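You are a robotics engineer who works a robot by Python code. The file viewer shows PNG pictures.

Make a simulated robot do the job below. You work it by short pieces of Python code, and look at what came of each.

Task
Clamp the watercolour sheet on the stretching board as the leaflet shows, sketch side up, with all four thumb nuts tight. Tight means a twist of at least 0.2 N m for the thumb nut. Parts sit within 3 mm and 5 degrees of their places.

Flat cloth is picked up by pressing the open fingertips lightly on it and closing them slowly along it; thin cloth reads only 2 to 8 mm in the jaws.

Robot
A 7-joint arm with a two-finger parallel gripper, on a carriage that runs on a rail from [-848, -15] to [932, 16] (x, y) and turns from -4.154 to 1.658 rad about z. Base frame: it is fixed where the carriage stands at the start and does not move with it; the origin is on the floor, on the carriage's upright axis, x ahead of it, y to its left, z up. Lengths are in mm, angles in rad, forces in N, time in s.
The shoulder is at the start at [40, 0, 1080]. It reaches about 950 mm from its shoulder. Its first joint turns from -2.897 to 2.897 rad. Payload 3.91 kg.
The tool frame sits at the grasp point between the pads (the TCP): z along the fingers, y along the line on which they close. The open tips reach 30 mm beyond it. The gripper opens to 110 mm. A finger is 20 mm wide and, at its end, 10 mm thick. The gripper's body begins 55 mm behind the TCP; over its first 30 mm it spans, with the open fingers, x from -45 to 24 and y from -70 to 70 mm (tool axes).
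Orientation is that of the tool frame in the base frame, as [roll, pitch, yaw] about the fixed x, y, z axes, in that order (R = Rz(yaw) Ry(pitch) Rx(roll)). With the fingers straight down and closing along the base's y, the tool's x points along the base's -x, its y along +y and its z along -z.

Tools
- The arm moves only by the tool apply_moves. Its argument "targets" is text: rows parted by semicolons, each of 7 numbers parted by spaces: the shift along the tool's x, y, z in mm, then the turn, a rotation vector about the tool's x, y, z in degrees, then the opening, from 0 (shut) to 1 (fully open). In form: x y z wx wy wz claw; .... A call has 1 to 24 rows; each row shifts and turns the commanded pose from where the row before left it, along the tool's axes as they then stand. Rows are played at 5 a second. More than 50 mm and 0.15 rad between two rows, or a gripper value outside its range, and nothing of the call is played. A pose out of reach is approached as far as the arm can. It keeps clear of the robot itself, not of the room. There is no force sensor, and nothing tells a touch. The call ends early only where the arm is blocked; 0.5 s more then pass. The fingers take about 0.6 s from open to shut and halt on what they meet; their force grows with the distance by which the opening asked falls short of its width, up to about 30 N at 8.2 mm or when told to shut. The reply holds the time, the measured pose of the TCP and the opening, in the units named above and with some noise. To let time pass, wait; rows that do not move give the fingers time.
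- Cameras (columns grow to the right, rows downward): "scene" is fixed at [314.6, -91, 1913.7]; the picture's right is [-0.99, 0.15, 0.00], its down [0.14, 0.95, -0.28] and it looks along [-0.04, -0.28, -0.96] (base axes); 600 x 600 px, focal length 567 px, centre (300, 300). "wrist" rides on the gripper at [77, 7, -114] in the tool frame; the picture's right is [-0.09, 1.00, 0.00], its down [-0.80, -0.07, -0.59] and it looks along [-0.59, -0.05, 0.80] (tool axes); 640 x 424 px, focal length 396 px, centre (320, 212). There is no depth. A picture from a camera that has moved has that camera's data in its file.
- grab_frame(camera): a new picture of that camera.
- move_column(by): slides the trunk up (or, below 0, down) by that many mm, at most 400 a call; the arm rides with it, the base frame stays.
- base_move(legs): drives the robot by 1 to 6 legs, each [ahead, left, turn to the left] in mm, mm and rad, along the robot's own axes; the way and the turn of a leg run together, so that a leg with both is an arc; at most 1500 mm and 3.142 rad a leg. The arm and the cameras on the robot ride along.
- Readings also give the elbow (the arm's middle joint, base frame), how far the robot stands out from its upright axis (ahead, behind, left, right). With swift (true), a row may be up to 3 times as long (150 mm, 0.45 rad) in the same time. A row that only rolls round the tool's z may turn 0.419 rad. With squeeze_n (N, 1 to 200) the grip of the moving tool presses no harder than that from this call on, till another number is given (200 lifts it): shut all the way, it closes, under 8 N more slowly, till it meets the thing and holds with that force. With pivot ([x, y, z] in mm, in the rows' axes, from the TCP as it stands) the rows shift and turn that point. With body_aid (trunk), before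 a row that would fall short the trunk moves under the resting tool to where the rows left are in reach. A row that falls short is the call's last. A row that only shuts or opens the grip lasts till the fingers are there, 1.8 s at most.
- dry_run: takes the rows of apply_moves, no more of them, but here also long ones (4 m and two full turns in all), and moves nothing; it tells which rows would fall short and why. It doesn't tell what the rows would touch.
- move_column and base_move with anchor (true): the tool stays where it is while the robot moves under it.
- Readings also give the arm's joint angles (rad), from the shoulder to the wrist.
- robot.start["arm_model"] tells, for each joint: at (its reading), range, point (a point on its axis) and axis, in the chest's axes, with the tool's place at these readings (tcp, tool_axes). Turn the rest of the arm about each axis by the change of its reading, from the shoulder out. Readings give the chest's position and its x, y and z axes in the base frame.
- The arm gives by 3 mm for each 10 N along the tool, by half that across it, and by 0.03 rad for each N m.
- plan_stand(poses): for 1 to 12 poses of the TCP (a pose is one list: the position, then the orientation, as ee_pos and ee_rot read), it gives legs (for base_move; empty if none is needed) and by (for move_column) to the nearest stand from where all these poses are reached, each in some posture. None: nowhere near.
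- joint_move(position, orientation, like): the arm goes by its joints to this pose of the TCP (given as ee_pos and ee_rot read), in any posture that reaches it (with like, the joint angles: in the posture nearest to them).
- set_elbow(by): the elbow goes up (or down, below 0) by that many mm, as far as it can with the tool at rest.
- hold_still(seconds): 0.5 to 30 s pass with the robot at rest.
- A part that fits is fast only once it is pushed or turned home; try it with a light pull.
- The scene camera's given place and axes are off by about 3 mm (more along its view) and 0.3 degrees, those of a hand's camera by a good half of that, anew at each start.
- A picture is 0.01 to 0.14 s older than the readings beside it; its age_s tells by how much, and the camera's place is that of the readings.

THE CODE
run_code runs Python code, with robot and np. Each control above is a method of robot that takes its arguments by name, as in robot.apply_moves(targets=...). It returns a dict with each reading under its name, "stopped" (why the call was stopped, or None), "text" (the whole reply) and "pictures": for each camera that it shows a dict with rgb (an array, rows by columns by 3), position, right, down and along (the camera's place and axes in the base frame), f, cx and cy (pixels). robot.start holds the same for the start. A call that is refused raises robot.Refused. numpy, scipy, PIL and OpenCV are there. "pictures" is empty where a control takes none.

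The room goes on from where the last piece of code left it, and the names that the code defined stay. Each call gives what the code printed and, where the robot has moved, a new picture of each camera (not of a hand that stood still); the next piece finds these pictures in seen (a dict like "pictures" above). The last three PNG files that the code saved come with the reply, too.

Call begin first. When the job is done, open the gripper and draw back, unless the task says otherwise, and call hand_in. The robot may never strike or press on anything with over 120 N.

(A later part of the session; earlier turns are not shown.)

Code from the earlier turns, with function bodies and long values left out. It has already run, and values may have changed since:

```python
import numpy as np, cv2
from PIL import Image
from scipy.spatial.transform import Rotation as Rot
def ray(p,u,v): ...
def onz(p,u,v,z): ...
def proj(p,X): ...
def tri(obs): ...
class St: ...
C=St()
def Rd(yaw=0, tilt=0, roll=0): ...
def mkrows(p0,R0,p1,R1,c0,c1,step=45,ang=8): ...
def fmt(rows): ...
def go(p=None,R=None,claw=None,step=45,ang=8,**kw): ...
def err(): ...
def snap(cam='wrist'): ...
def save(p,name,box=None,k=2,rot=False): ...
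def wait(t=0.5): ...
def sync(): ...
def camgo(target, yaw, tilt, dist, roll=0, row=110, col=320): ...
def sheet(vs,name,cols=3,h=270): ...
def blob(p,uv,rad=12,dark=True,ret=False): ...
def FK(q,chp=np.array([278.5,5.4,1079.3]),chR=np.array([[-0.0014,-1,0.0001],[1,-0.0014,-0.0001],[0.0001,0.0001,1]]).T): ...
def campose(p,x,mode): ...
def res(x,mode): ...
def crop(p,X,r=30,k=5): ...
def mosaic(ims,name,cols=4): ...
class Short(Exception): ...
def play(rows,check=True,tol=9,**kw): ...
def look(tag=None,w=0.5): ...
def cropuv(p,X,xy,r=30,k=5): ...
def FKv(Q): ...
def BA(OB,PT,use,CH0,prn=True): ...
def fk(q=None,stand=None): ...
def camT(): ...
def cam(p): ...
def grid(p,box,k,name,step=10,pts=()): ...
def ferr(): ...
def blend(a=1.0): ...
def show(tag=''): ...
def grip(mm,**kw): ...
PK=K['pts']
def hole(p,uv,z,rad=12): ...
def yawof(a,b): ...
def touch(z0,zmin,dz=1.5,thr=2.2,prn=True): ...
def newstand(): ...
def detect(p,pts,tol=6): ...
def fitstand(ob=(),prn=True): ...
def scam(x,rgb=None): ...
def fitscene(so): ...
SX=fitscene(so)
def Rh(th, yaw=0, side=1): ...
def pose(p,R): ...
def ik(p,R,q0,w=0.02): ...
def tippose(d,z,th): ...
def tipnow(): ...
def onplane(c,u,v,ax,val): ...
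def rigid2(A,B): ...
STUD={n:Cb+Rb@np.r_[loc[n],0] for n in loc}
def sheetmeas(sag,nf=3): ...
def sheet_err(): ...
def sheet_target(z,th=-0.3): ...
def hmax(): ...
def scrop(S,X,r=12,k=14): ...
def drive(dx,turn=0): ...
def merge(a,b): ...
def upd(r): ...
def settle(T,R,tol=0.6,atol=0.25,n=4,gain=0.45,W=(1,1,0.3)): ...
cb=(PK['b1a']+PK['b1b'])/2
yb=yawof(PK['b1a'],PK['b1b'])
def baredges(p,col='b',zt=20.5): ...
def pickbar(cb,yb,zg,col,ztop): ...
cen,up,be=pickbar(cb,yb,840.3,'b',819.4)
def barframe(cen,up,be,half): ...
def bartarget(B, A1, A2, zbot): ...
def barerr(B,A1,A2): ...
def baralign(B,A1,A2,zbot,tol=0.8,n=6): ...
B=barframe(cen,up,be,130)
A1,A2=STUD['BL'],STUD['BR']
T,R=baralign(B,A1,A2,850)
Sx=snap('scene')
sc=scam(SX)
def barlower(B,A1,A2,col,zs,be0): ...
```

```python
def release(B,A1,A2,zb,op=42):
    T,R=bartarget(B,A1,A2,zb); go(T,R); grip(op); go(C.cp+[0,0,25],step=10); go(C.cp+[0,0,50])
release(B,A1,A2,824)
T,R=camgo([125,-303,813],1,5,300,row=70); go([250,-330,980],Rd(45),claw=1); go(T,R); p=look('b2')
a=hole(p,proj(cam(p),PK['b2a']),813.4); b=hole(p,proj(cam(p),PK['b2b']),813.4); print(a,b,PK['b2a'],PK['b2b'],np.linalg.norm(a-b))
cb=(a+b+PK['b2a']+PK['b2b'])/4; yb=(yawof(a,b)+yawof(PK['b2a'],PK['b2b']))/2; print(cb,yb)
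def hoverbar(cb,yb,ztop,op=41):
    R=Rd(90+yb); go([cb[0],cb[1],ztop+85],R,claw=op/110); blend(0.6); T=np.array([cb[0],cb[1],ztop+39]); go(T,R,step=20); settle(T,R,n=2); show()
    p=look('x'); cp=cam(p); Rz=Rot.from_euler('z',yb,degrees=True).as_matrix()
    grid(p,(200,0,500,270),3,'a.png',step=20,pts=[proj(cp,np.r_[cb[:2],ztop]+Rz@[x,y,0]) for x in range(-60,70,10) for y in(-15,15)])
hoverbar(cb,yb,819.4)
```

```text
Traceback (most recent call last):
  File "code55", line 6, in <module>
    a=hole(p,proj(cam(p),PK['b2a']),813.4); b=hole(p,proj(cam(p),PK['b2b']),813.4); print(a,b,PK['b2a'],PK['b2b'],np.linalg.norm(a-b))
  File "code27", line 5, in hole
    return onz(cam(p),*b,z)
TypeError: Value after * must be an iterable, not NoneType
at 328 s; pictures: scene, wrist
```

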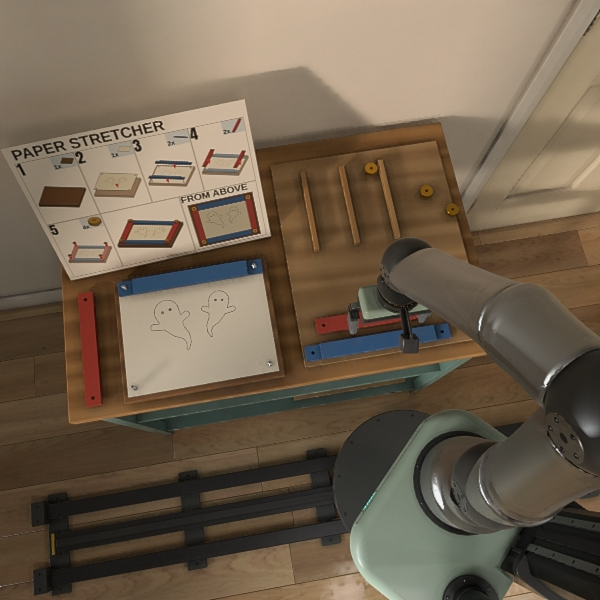

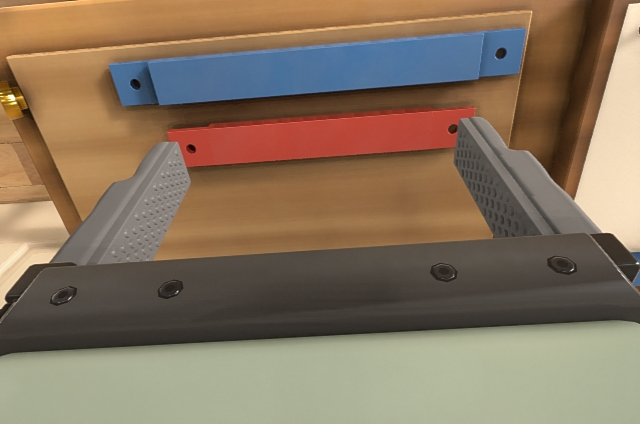

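```python
def circ(X,r,n=12): return [np.array(X)+r*np.array([np.cos(t),np.sin(t),0]) for t in np.arange(n)*2*np.pi/n]
def overlay(p,X,pts,r=20,k=12):
    cp=cam(p); uv=proj(cp,X); u,v=int(uv[0]),int(uv[1]); a=np.pad(p['rgb'],((200,200),(200,200),(0,0)))
    I=np.array(Image.fromarray(a[v+200-r:v+200+r,u+200-r:u+200+r]).resize((2*r*k,2*r*k),Image.BICUBIC)).copy()
    for Y in pts:
        w=(proj(cp,Y)-[u-r,v-r])*k; cv2.circle(I,(int(round(w[0])),int(round(w[1]))),2,(0,255,0),-1)
    return I
mosaic([overlay(p,PK[n],circ(PK[n],4)) for n in ['b2a','b2b','r2a','r2b']],'a.png',cols=2)
```

```text
at 328 s; pictures: a.png
```

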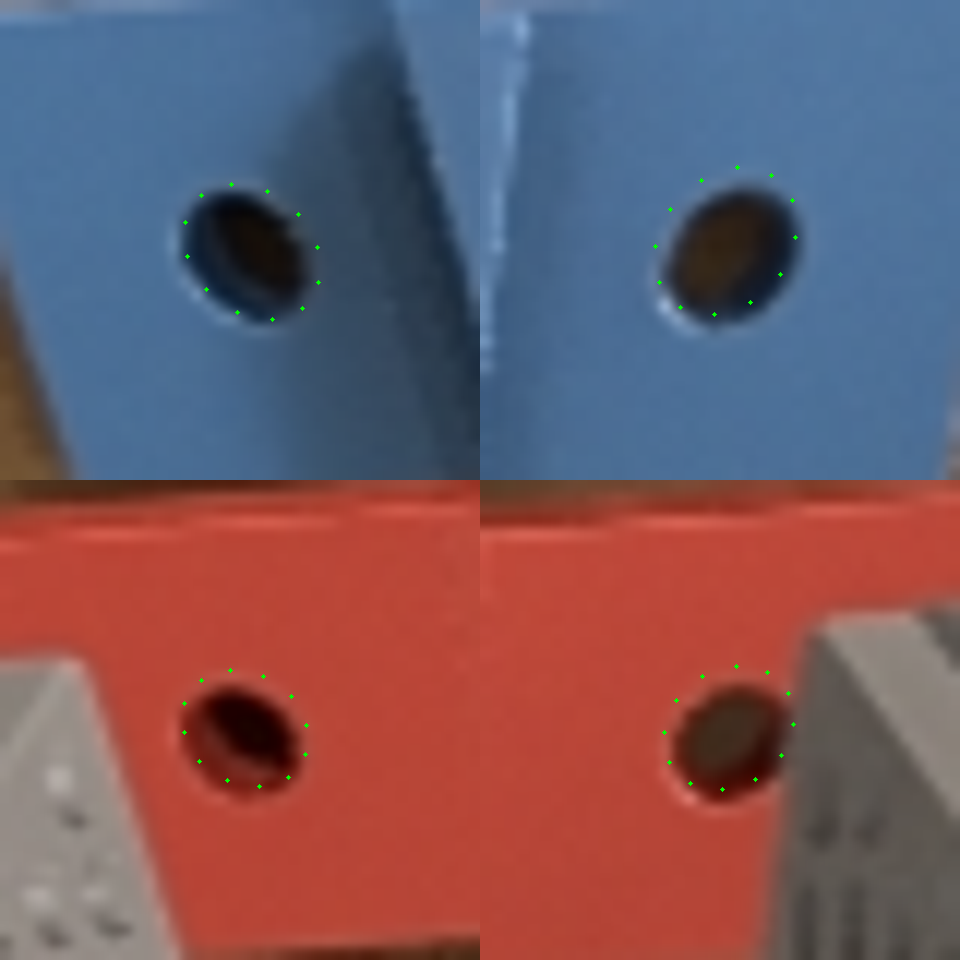

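```python
def hoverbar(cb,yb,ztop,op=41,base=90):
    R=Rd(base+yb); go([cb[0],cb[1],ztop+85],R,claw=op/110); blend(0.6); T=np.array([cb[0],cb[1],ztop+39]); go(T,R,step=20); settle(T,R,n=2); show()
    p=look('x'); cp=cam(p); Rz=Rot.from_euler('z',yb,degrees=True).as_matrix()
    grid(p,(200,0,500,270),3,'a.png',step=20,pts=[proj(cp,np.r_[cb[:2],ztop]+Rz@[x,y,0]) for x in range(-60,70,10) for y in(-15,15)])
cb=(PK['b2a']+PK['b2b'])/2+[0,-0.3,0]; yb=1.02
hoverbar(cb,yb,819.4)
```

```text
t 332.3 fk [ 122.88 -303.59  857.7 ] cmd [ 122.69 -303.51  858.4 ] err [ 0.19 -0.08 -0.7 ] [-0.12 -0.14  0.16] gap 41.2 q [ 0.65  0.44  0.15  2.56 -0.4   0.16 -0.93]
at 333 s; pictures: scene, wrist, a.png
```

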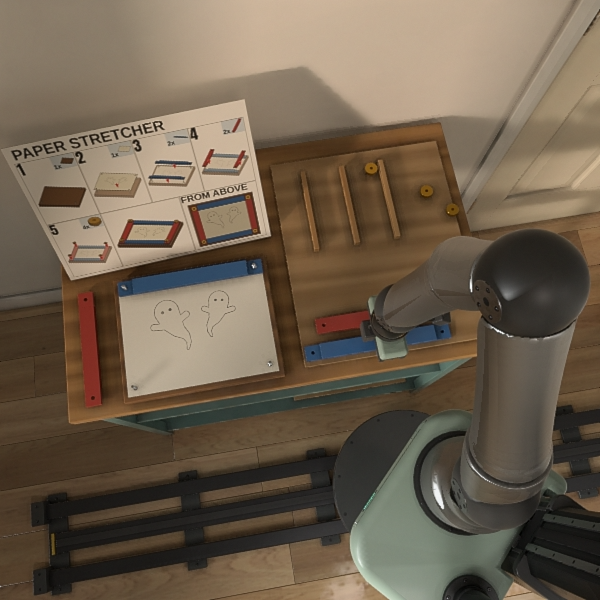

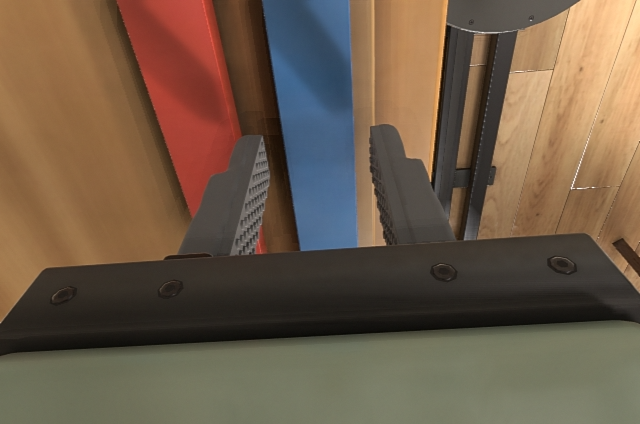

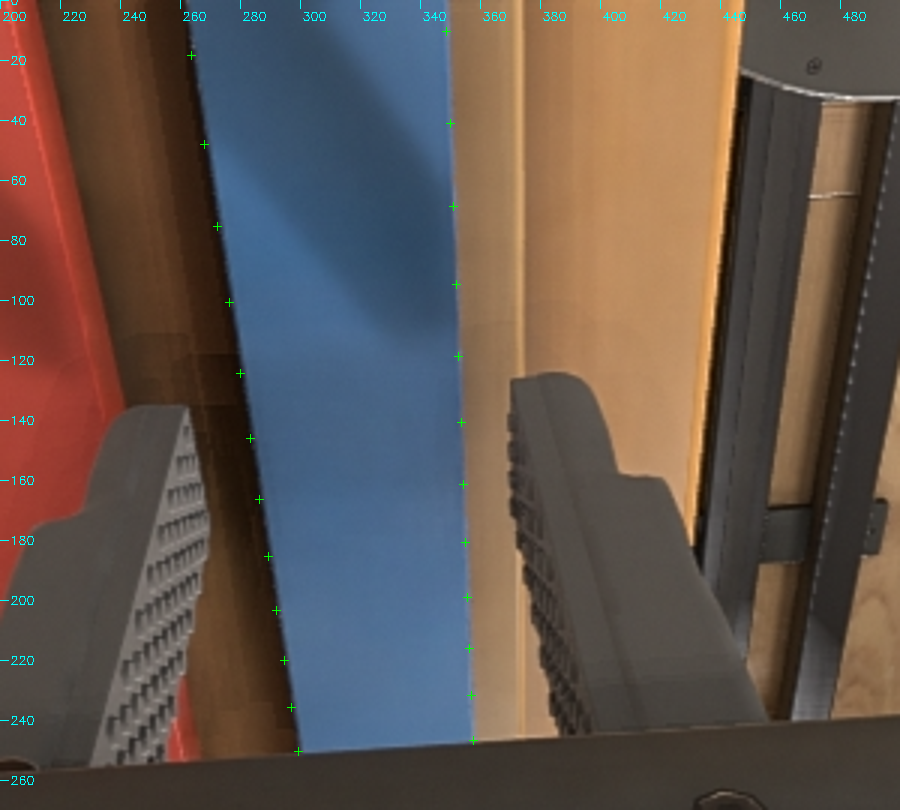

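```python
cen,up,be=pickbar(cb,yb,840.3,'b',819.4)
B=barframe(cen,up,be,130); A1,A2=STUD['FL'],STUD['FR']
T,R=bartarget(B,A1,A2,850); print(T)
go([C.cp[0]+15,C.cp[1]-5,925],step=25); go([T[0],T[1],925],R,step=30); blend(0.6); go(T+[0,0,12],R,step=15); blend(0.4); go(T,R,step=6)
T,R=baralign(B,A1,A2,850); show()
Sx=snap('scene'); mosaic([scrop(Sx,STUD[n],16,12) for n in ['FR','FL']],'a.png',cols=2)
```

```text
down t 334.5 fk [ 123.02 -303.17  841.32] cmd [ 122.69 -303.51  840.3 ] err [0.33 0.34 1.02] [-0.11 -0.1   0.1 ] gap 41.2 q [ 0.59  0.49  0.09  2.56 -0.42  0.1  -0.91]
gap 29.1
gripped t 335.5 fk [ 123.02 -303.18  841.32] cmd [ 122.69 -303.51  840.3 ] err [0.33 0.34 1.02] [-0.11 -0.1  -0.01] gap 29.1 q [ 0.59  0.49  0.09  2.56 -0.42  0.1  -0.9 ]
centre in tool [ 0.38 -0.29 21.92] tilt [0.1  0.11]
{'yaw': np.float64(0.062037412779165406), 'y0': np.float64(0.11569298817802043), 'width': np.float64(29.89741671160053), 'conv': np.float64(0.09488113433381638)}
{'yaw': np.float64(0.0713228996040051), 'y0': np.float64(0.1345401525376726), 'width': np.float64(29.753624000626125), 'conv': np.float64(0.057035733652849585)}
[ 467.8  -285.47  883.92]
trunk reading 1083.2 -> 1082.7
[array([ 1.17, -0.08]), array([ 1.2, -1.3])] 885.1502730836646
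[array([0.74, 0.18]), array([ 0.76, -0.81])] 883.7323139394558
[array([ 0.79, -0.89]), array([ 0.77, -0.29])] 883.9062220132041
[array([-0.1 , -0.98]), array([-0.16,  0.8 ])] 883.9379120634526
[array([-0.55,  0.53]), array([-0.53,  0.01])] 883.6034544928787
 t 344.5 fk [ 467.25 -285.37  883.6 ] cmd [ 467.8  -285.47  883.92] err [-0.55  0.1  -0.31] [ 0.31 -0.01 -0.11] gap 29.1 q [ 0.05  0.68  0.37  1.9  -0.38  0.64 -0.26]
at 345 s; pictures: scene, wrist, a.png
```

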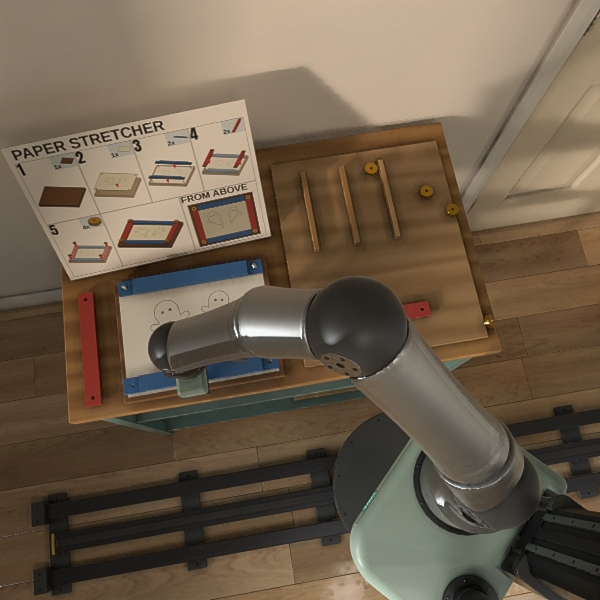

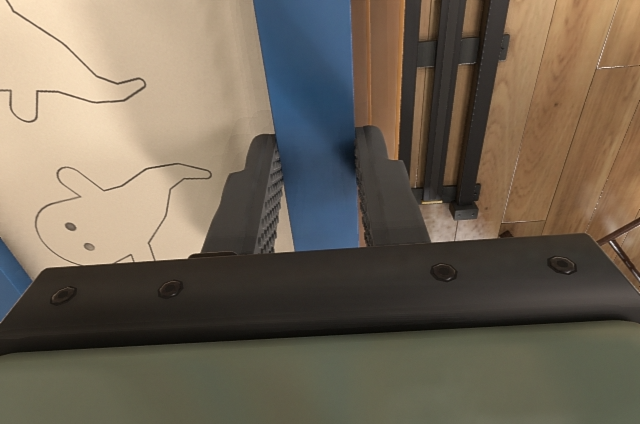

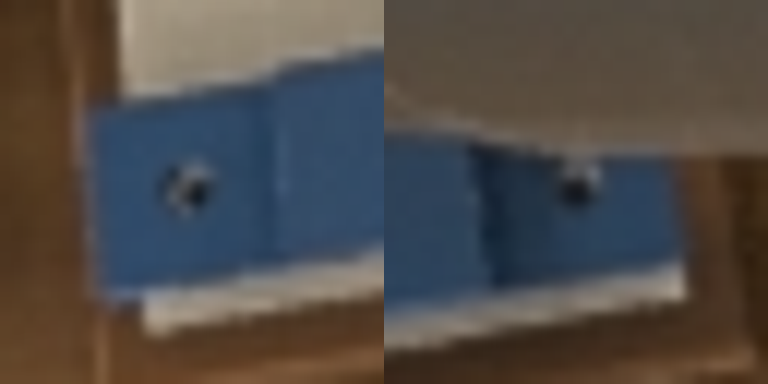

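```python
barlower(B,A1,A2,'b',[848,846,844,842,839,835,831,827,825,823.5,822],be)
```

```text
848 zbot 848.6 ez 0.6 [array([-0.31,  0.66]), array([-0.29, -0.06])] conv 0.06 yaw 0.04 w 29.67
846 zbot 846.0 ez 0.0 [array([-0.6 ,  0.73]), array([-0.57, -0.24])] conv 0.06 yaw 0.04 w 29.68
844 zbot 844.1 ez 0.1 [array([-0.2 ,  0.04]), array([-0.16, -1.29])] conv 0.06 yaw 0.04 w 29.70
842 zbot 842.0 ez -0.0 [array([ 0.15, -0.08]), array([ 0.17, -0.87])] conv 0.03 yaw 0.06 w 29.75
839 zbot 838.8 ez -0.2 [array([-0.63,  0.16]), array([-0.61, -0.85])] conv 0.01 yaw 0.06 w 29.81
835 zbot 834.3 ez -0.7 [array([-0.8 ,  0.86]), array([-0.78, -0.17])] conv 0.00 yaw 0.06 w 29.83
831 zbot 830.5 ez -0.5 [array([-0.37,  0.32]), array([-0.35, -0.37])] conv 0.02 yaw 0.06 w 29.85
827 zbot 826.7 ez -0.3 [array([-1.36,  0.75]), array([-1.33, -0.28])] conv 0.00 yaw 0.06 w 29.87
825 zbot 825.2 ez 0.2 [array([-0.29,  0.64]), array([-0.27, -0.12])] conv 0.01 yaw 0.06 w 29.87
823.5 zbot 824.0 ez 0.5 [array([-1.1 ,  0.61]), array([-1.07, -0.51])] conv 0.01 yaw 0.07 w 29.88
822 zbot 824.0 ez 2.0 [array([-0.9 ,  0.56]), array([-0.88, -0.13])] conv 0.00 yaw 0.06 w 29.88
held up
at 351 s; pictures: scene, wrist
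```

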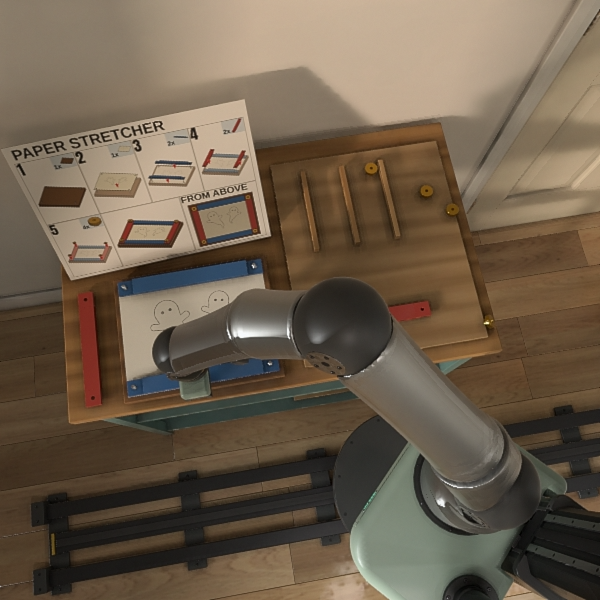

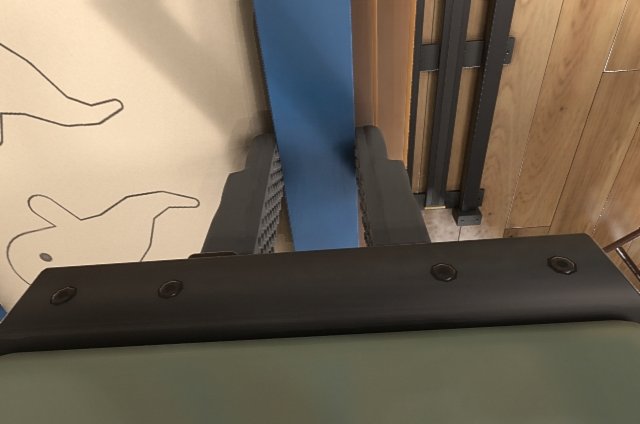

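```python
release(B,A1,A2,824.2)
T,R=camgo([123,-353,819],1,5,300,row=70); go([250,-350,980],Rd(45),claw=1); go(T,R); p=look('r2')
mosaic([overlay(p,PK[n],circ(PK[n],4)) for n in ['r2a','r2b']],'b.png',cols=2)
a=hole(p,proj(cam(p),PK['r2a']),819.4); b=hole(p,proj(cam(p),PK['r2b']),819.4); print(a,b,PK['r2a'],PK['r2b'],np.linalg.norm(a-b))
cb=(a+b+PK['r2a']+PK['r2b'])/4; yb=(yawof(a,b)+yawof(PK['r2a'],PK['r2b']))/2; print(cb,yb)
hoverbar(cb,yb,819.4,op=44)
```

```text
[  23.85 -354.71  819.4 ] [ 223.57 -351.59  819.4 ] [  23.61 -354.65  819.2 ] [ 223.42 -351.26  819.45] 199.74777781203454
[ 123.61 -353.05  819.36] 0.9330434454108175
 t 361.8 fk [ 123.65 -352.81  858.6 ] cmd [ 123.61 -353.05  858.4 ] err [0.04 0.24 0.2 ] [-0.05  0.22 -0.06] gap 44.2 q [ 0.68  0.48  0.14  2.42 -0.28  0.26 -1.08]
at 362 s; pictures: scene, wrist, b.png, a.png
```

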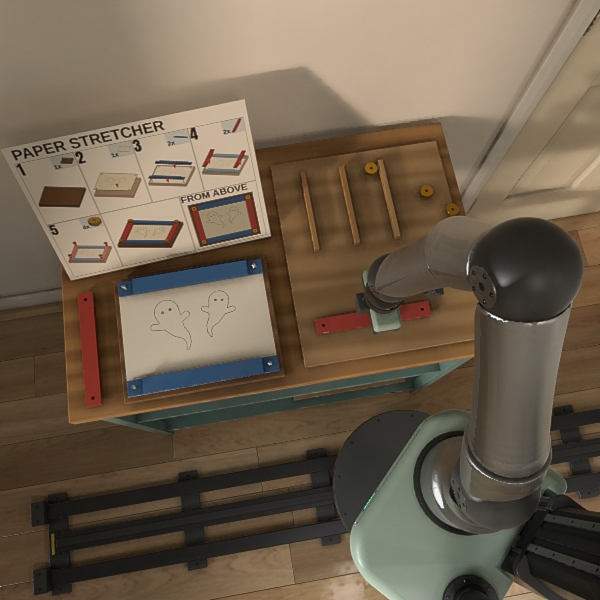

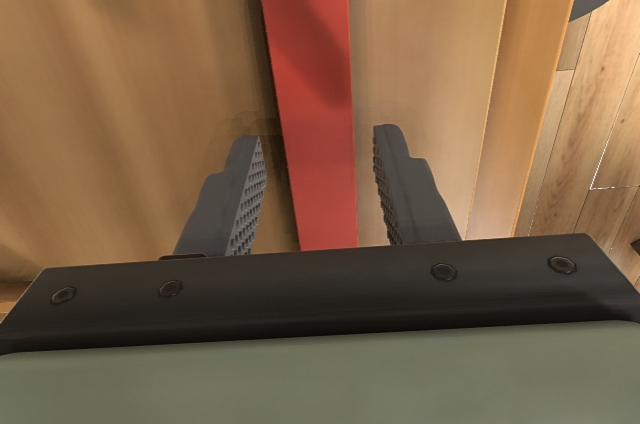

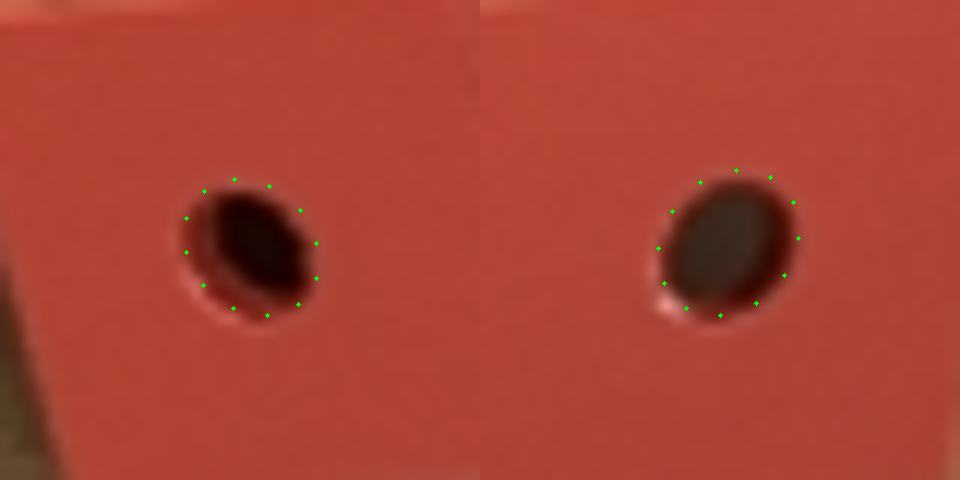

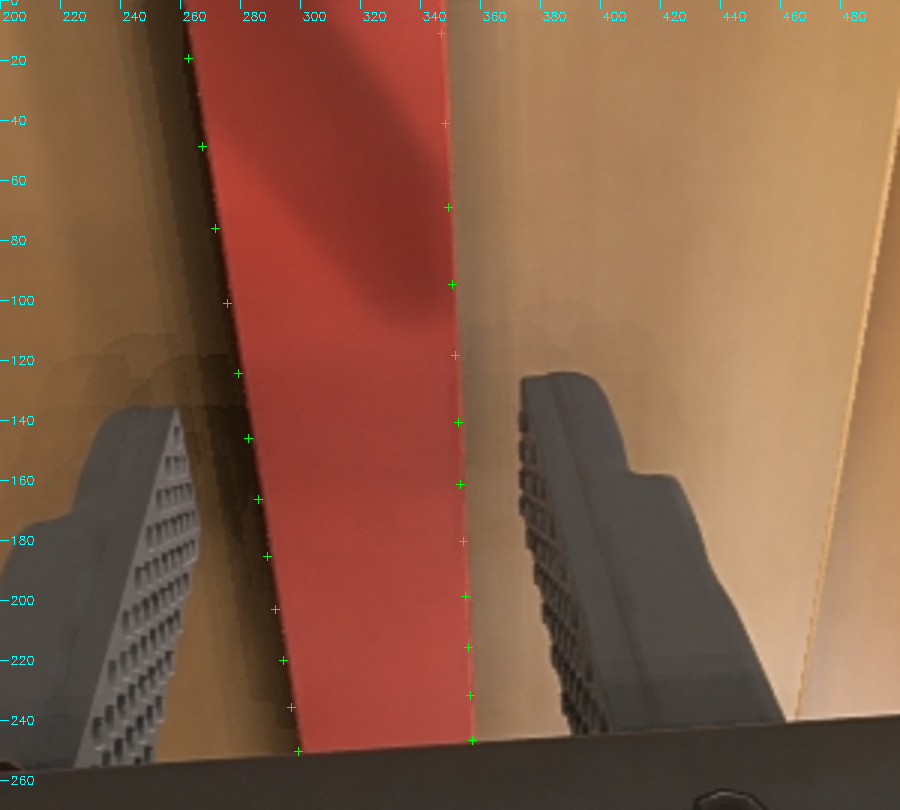

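```python
cen,up,be=pickbar(cb,yb,840.3,'r',819.4)
B=barframe(cen,up,be,100); A1,A2=STUD['FL'],STUD['BL']
T,R=bartarget(B,A1,A2,844); print(T)
go([C.cp[0]+15,C.cp[1]-5,925],step=25); go([T[0],T[1],925],R,step=30); blend(0.6); go(T+[0,0,12],R,step=15); blend(0.4); go(T,R,step=6)
T,R=baralign(B,A1,A2,844); show()
Sx=snap('scene'); mosaic([scrop(Sx,STUD[n],16,12) for n in ['BL','FL']],'a.png',cols=2)
```

```text
down t 364.3 fk [ 122.68 -354.65  840.28] cmd [ 123.61 -353.05  840.3 ] err [-0.93 -1.6  -0.02] [-0.27 -0.25 -0.15] gap 44.2 q [ 0.66  0.54  0.12  2.41 -0.3   0.2  -1.07]
gap 29.0
gripped t 365.8 fk [ 122.62 -354.17  839.61] cmd [ 123.61 -353.05  840.3 ] err [-0.99 -1.12 -0.69] [-0.16 -0.23 -0.27] gap 29.0 q [ 0.66  0.54  0.12  2.41 -0.3   0.2  -1.07]
centre in tool [-0.92  1.16 20.21] tilt [0.23 0.16]
{'yaw': np.float64(-0.046240725297969354), 'y0': np.float64(0.09131671230443583), 'width': np.float64(29.955850019203446), 'conv': np.float64(-0.04368206101118471)}
{'yaw': np.float64(-0.09465222217611405), 'y0': np.float64(0.12795729837091585), 'width': np.float64(29.774724657557073), 'conv': np.float64(0.053213362131200585)}
[ 340.18 -387.93  876.21]
[array([-0.25,  1.35]), array([-0.49,  1.35])] 875.2982389327514
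[array([ 0.57, -0.9 ]), array([ 0.17, -0.91])] 876.1194817450511
[array([-0.1, -0.1]), array([-0.52, -0.11])] 875.6895945202228
 t 374.1 fk [ 339.91 -388.05  875.69] cmd [ 340.18 -387.93  876.21] err [-0.28 -0.11 -0.52] [ 0.02  0.05 -0.12] gap 29.0 q [ 0.05  0.61 -0.06  2.    0.06  0.53  0.61]
at 374 s; pictures: scene, wrist, a.png
```

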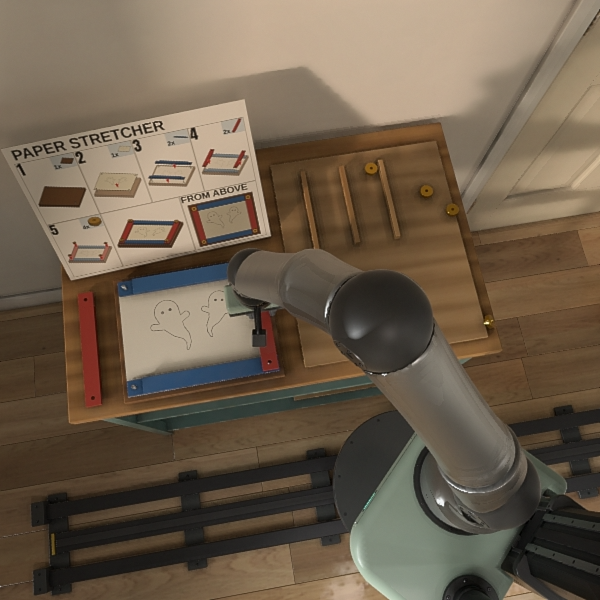

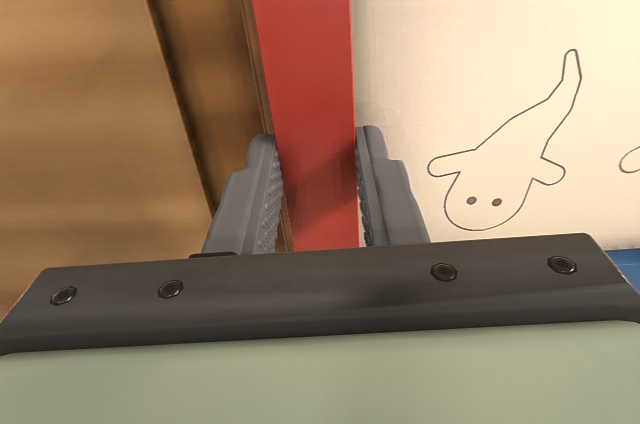

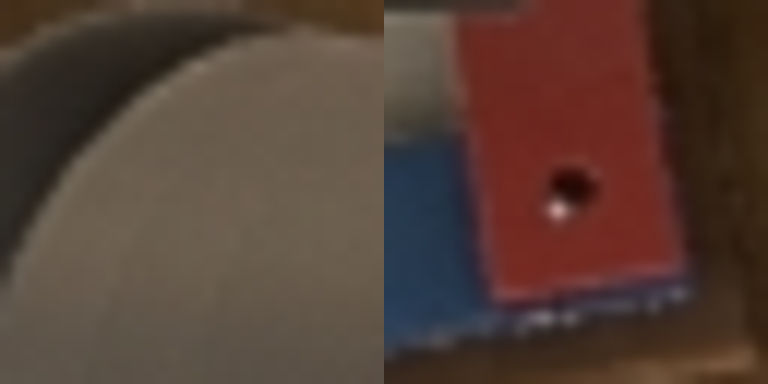

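```python
barlower(B,A1,A2,'r',[842,840,838,836,834,832,830,828,826,824,822.5],be)
```

```text
842 zbot 841.6 ez -0.4 [array([ 0.14, -0.26]), array([-0.45, -0.28])] conv 0.18 yaw -0.13 w 29.65
840 zbot 839.8 ez -0.2 [array([0.3 , 0.72]), array([-0.1 ,  0.71])] conv 0.19 yaw -0.14 w 29.65
838 zbot 837.5 ez -0.5 [array([-0.06, -0.35]), array([-0.65, -0.36])] conv 0.19 yaw -0.14 w 29.66
836 zbot 837.0 ez 1.0 [array([ 0.32, -0.33]), array([-0.28, -0.34])] conv 0.17 yaw -0.14 w 29.64
834 zbot 836.0 ez 2.0 [array([ 0.16, -0.01]), array([-0.9 , -0.04])] conv 0.21 yaw -0.13 w 29.65
832 zbot 834.3 ez 2.3 [array([-0.17,  0.07]), array([-0.73,  0.06])] conv 0.40 yaw -0.13 w 29.67
held up
at 377 s; pictures: scene, wrist
```

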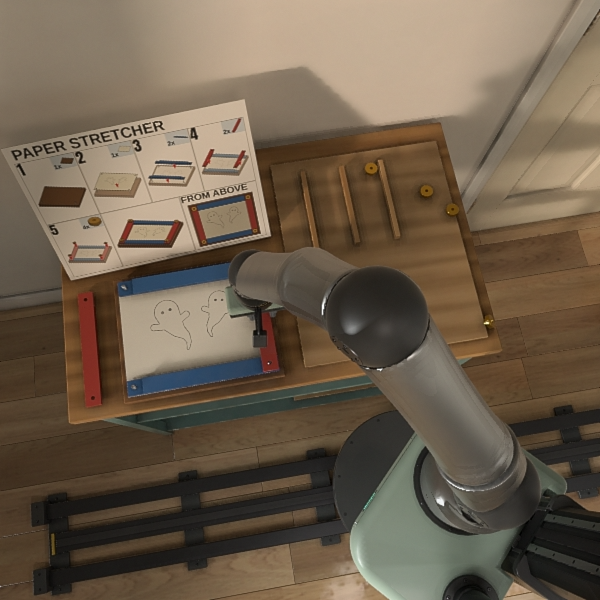

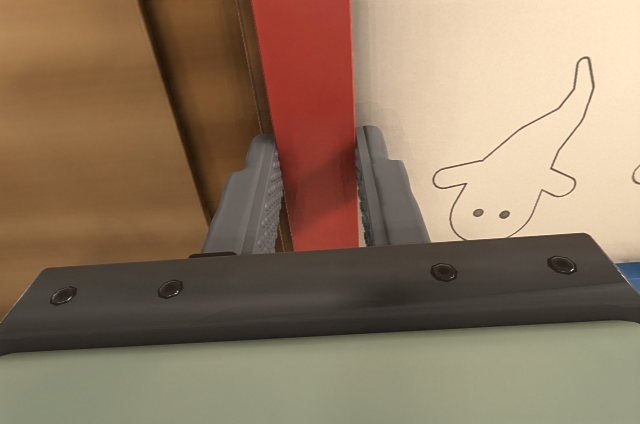

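```python
be_=dict(be); be_['conv']=0.23
off=np.array([-0.7,-0.7,0]); T,R=bartarget(B,A1+off,A2+off*[0.3,1,0],838.5); go(T,R); p=look('x'); print(baredges(p,'r',B['zb']-12),barerr(B,A1,A2))
barlower(B,A1+off,A2+off*[0.3,1,0],'r',[837,835,833,831,829,827,825,823.5,822.5],be_)
```

```text
{'yaw': np.float64(-0.13455083074424587), 'y0': np.float64(0.14272605207360378), 'width': np.float64(29.669837649428306), 'conv': np.float64(0.47836931442226366)} [array([-1.61,  0.91]), array([-1.12,  0.93])]
837 zbot 837.4 ez 0.4 [array([-0.47, -0.17]), array([-0.61, -0.16])] conv 0.23 yaw -0.13 w 29.67
835 zbot 835.6 ez 0.6 [array([-0.37, -0.59]), array([-0.75, -0.58])] conv 0.26 yaw -0.15 w 29.67
held up
at 379 s; pictures: scene, wrist
```

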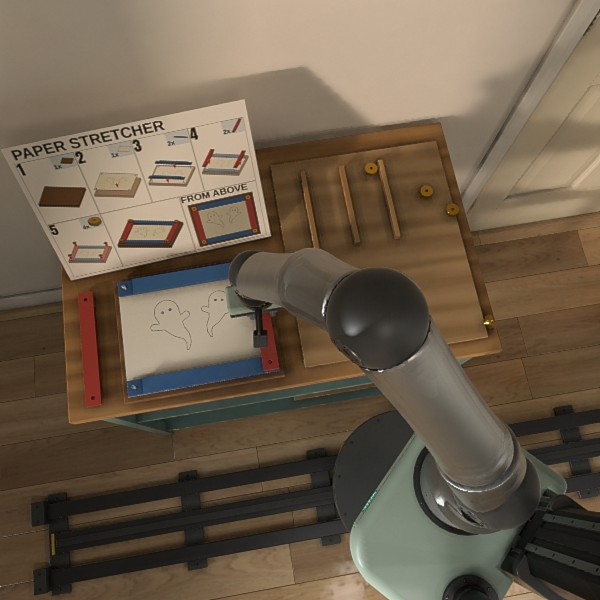

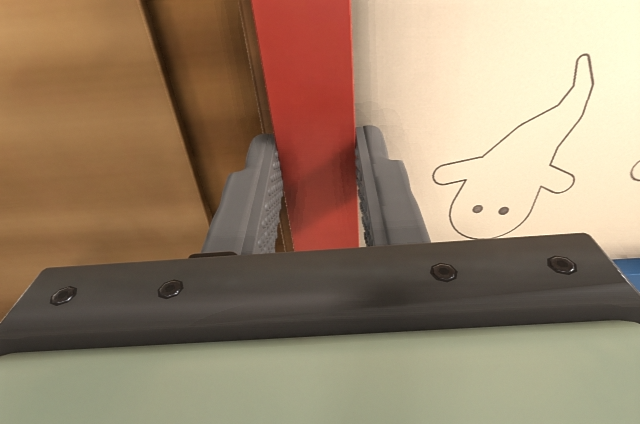

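```python
be_['conv']=0.49
barlower(B,A1+off,A2+off*[0.3,1,0],'r',[833.5,832,830.5,829,827,825,823.5,822.5],be_)
Sx=snap('scene'); mosaic([scrop(Sx,STUD[n],16,12) for n in ['BL','FL']],'a.png',cols=2)
```

```text
833.5 zbot 833.4 ez -0.1 [array([-0.11, -0.95]), array([-0.46, -0.95])] conv 0.01 yaw -0.15 w 29.65
832 zbot 832.8 ez 0.8 [array([ 0.01, -0.93]), array([-0.32, -0.92])] conv 0.01 yaw -0.15 w 29.65
830.5 zbot 830.9 ez 0.4 [array([-0.44, -1.  ]), array([-1., -1.])] conv 0.01 yaw -0.16 w 29.65
829 zbot 828.6 ez -0.4 [array([-0.73, -0.82]), array([-1.28, -0.82])] conv 0.07 yaw -0.18 w 29.63
827 zbot 827.3 ez 0.3 [array([-0.53,  0.01]), array([-0.7 ,  0.02])] conv 0.07 yaw -0.18 w 29.63
825 zbot 825.6 ez 0.6 [array([-0.39, -0.28]), array([-0.57, -0.26])] conv 0.07 yaw -0.20 w 29.62
823.5 zbot 824.5 ez 1.0 [array([-0.66, -0.06]), array([-0.85, -0.04])] conv -0.02 yaw -0.17 w 29.65
822.5 zbot 824.2 ez 1.7 [array([-0.29, -0.27]), array([-0.87, -0.27])] conv -0.08 yaw -0.15 w 29.62
at 383 s; pictures: scene, wrist, a.png
```

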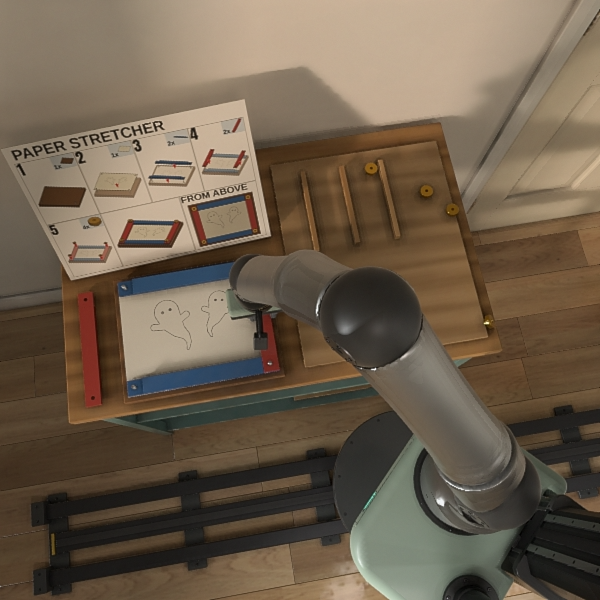

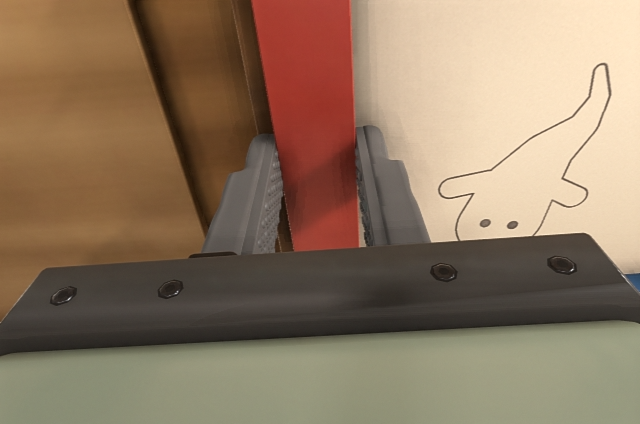

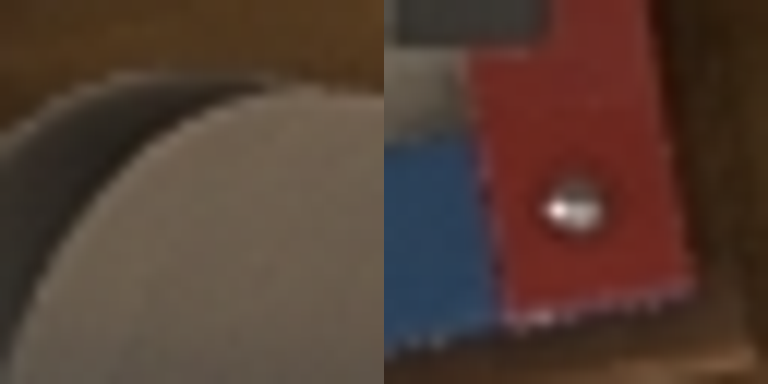

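```python
release(B,A1,A2,824.2)
ims=[]
for n,yaw,tilt in [('FL',70,-25),('BL',70,-25)]:
    T,R=camgo(STUD[n]-[0,0,12],yaw,tilt,230,row=90); print(T); go(T,R,claw=1); p=look('corner'+n); ims.append(crop(cam(p),STUD[n]-[0,0,12],r=60,k=6)[0])
mosaic(ims,'a.png',cols=2)
```

```text
[ 297.8  -273.89  928.38]
Traceback (most recent call last):
  File "code65", line 5, in <module>
    T,R=camgo(STUD[n]-[0,0,12],yaw,tilt,230,row=90); print(T); go(T,R,claw=1); p=look('corner'+n); ims.append(crop(cam(p),STUD[n]-[0,0,12],r=60,k=6)[0])
                                                               ~~^^^^^^^^^^^^
  File "code5", line 33, in go
    return play(mkrows(C.cp,C.cR,p,R,claw,claw,step,ang),**kw)
  File "code20", line 9, in play
    if 'every row is in reach' not in t: raise Short(t)
                                         ^^^^^^^^^^^^^^
Short: would fall short: row 10 (row 10: joint 4 at its end (1 is at the shoulder); short by 7.0 mm and 0.07 rad; the last pose is in reach with the trunk moved by -50.0 mm; with body_aid the robot looks for a place from which the rows are in reach)
at 386 s; pictures: scene, wrist
```

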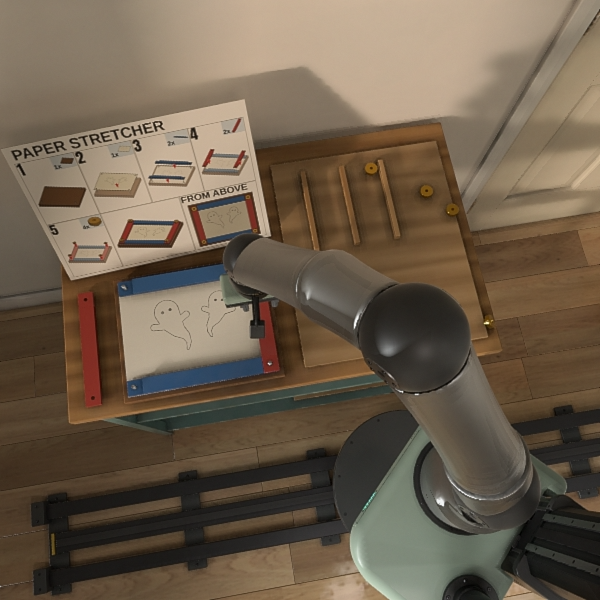

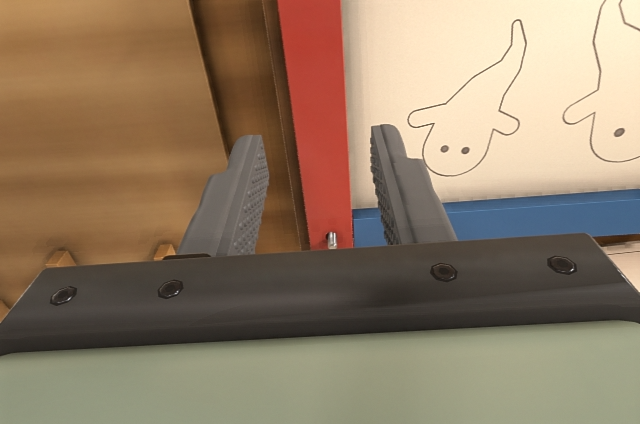

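```python
ims=[]
for n,yaw,tilt in [('FL',75,-12),('BL',75,-22)]:
    T,R=camgo(STUD[n]-[0,0,12],yaw,tilt,230,row=110); print(T); go(T,R,claw=1); p=look('corner'+n); ims.append(crop(cam(p),STUD[n]-[0,0,12],r=60,k=6)[0])
mosaic(ims,'a.png',cols=2)
```

```text
[ 309.55 -279.94  929.76]
[ 299.69 -475.7   923.21]
at 390 s; pictures: scene, wrist, a.png
```

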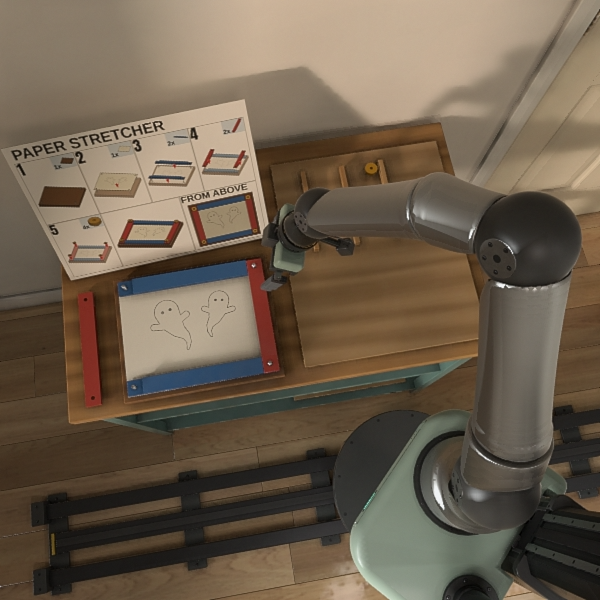

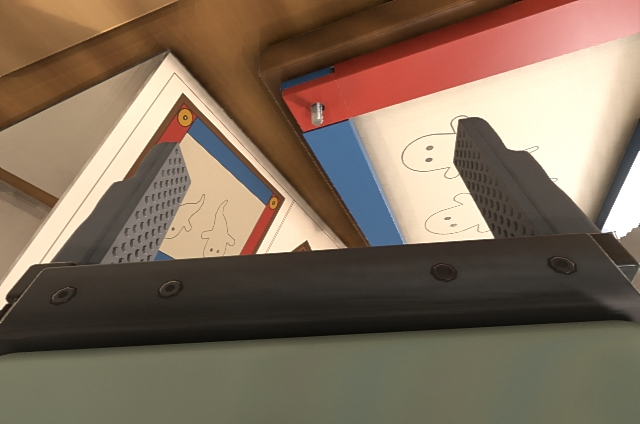

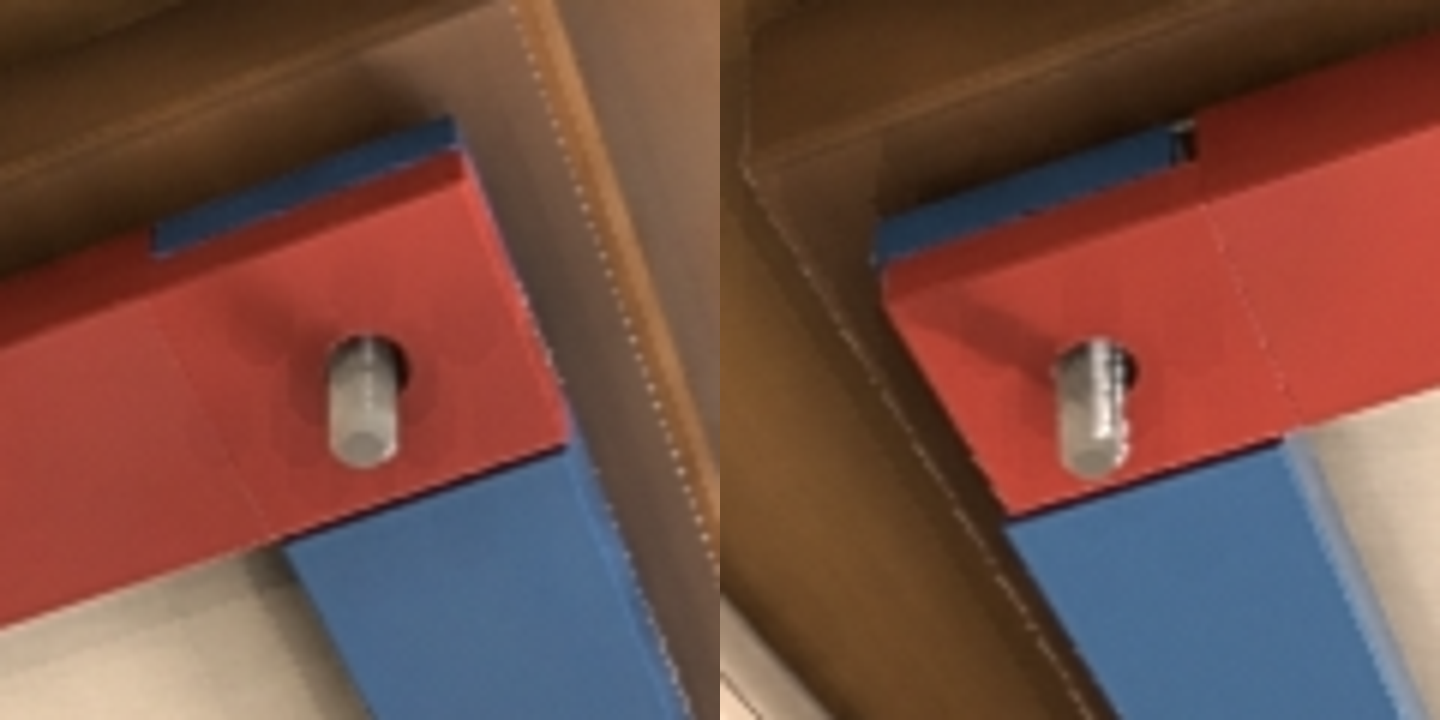

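```python
go([330,-400,1000],Rd(40)); drive(170)
sv4={}
for n,yaw in [('BL',30),('BR',10),('FR',40),('FR2',90),('BR2',70)]:
    T,R=camgo(STUD[n[:2]],yaw,0,215,row=90); go(T,R); sv4[n]=look('stud'+n)
mosaic([overlay(sv4[n],STUD[n[:2]],circ(STUD[n[:2]],2,8),r=25,k=8) for n in sv4],'b.png',cols=3)
T,R=camgo([686,-378,811],91,5,280,row=80); go(T,R); pr=look('r1')
r1=[np.array([686.2,-378.5,811.4])+sg*100*np.array([-np.sin(np.radians(1.65)),np.cos(np.radians(1.65)),0]) for sg in(1,-1)]
mosaic([overlay(pr,X,circ(X,4)) for X in r1],'a.png',cols=2)
```

```text
time_s: 393.7
ee_pos: [497.4, -396.6, 999.6]
ee_rot: [-3.141, 0.0, 2.269]
finger_gap: 109.6
joint angles: [0.276, 0.387, 0.18, 1.934, -0.094, 0.829, 0.035]
elbow: [306.6, -178.6, 1420.7]
trunk travel left (down, up): [-528.0, 62.0]
robot x, y, heading: [190.5, 3.6, -0.792]
stands out: [744.0, 944.0, 772.0, 982.0]
chest position: [188.7, 3.6, 1083.2]
chest axes: [[0.7027, -0.7115, 0.0001], [0.7115, 0.7027, -0.0002], [0.0001, 0.0002, 1.0]]
at 405 s; pictures: scene, wrist, b.png, a.png
```

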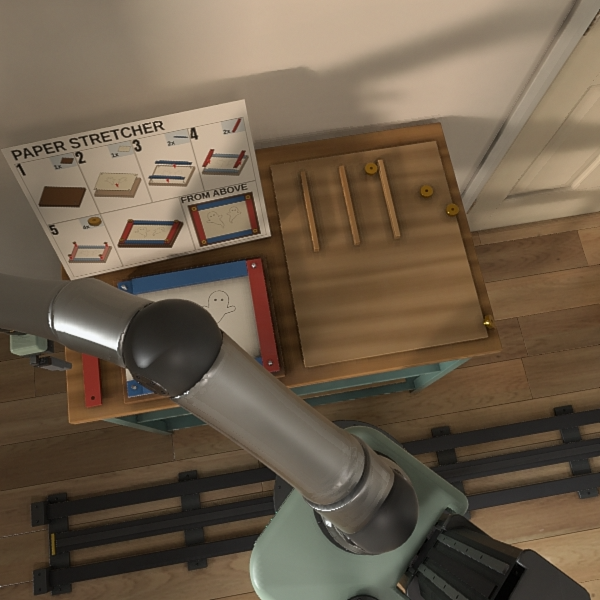

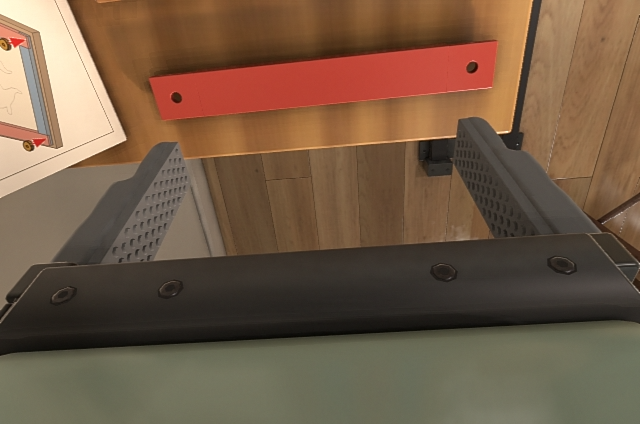

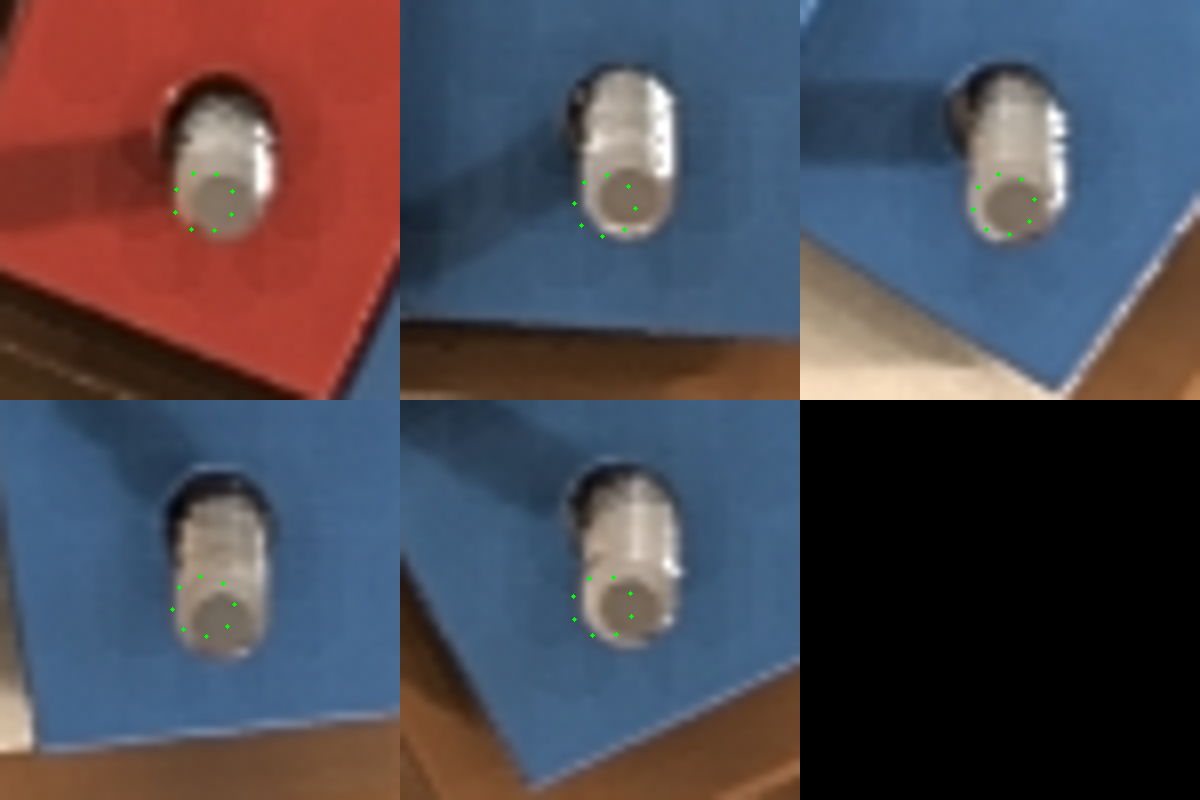

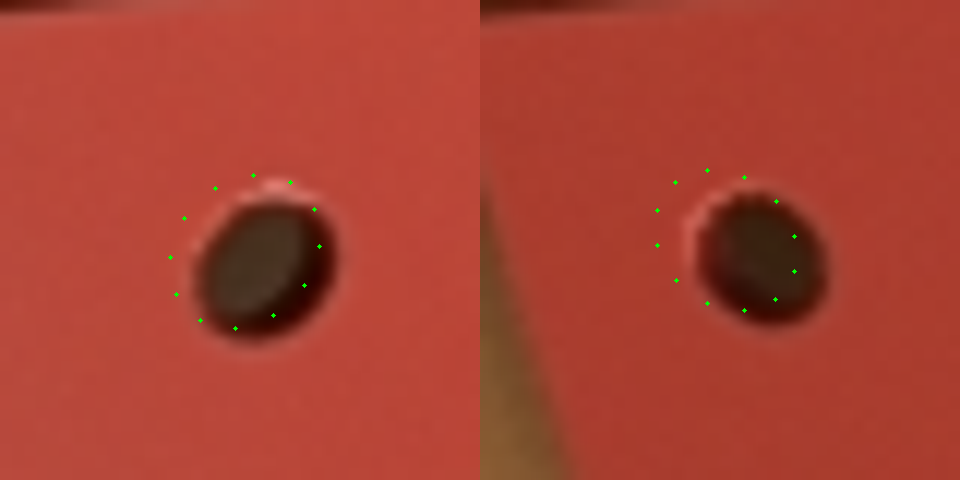

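```python
tops=dict(BL=(219,205),BR=(228,197),FR=(216,208),FR2=(220,222),BR2=(231,209))
ob=[(sv4[n],STUD[n[:2]],np.floor(proj(cam(sv4[n]),STUD[n[:2]]))-25+np.array(tops[n])/8) for n in sv4]
fitstand(ob); ob4=list(ob); print([np.round(proj(cam(p),X)-b,1) for p,X,b in ob]); blend()
h1=[hole(pr,proj(cam(pr),X),811.4) for X in r1]; print(h1,np.linalg.norm(h1[0]-h1[1]))
h2=[]
for X in r1:
    T,R=camgo(X,30,8,215,row=60); go(T,R); p=look('r1'); h2.append(hole(p,proj(cam(p),X),811.4,16))
print(h2,np.linalg.norm(h2[0]-h2[1]))
cb=np.mean(h1+h2,0); yb=(yawof(h1[1],h1[0])+yawof(h2[1],h2[0]))/2; print(cb,yb)
hoverbar(cb,yb,811.4,op=44,base=-90)
```

```text
stand [ 187.67    3.05 1083.27   -0.04   -0.07 -791.95] shift [-1.03 -0.55  0.07 -0.04 -0.07 -0.33] 9 5 img res 0.7396358042183907
[array([ 0.6, -0.6]), array([-0.6, -0.1]), array([ 1. , -0.4]), array([-0.6, -0. ]), array([-1.4,  1. ])]
[array([ 683.41, -277.86,  811.4 ]), array([ 689.35, -477.32,  811.4 ])] 199.549538221944
[array([ 684.28, -276.69,  811.4 ]), array([ 689.23, -477.07,  811.4 ])] 200.435615708557
[ 686.57 -377.24  811.4 ] 91.56015038603806
 t 413.0 fk [ 687.27 -376.98  851.29] cmd [ 686.57 -377.24  850.4 ] err [0.7  0.25 0.89] [-0.13  0.18 -0.02] gap 43.8 q [-0.16  0.88 -0.02  1.52  0.01  0.74  0.9 ]
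at 413 s; pictures: scene, wrist, a.png
```

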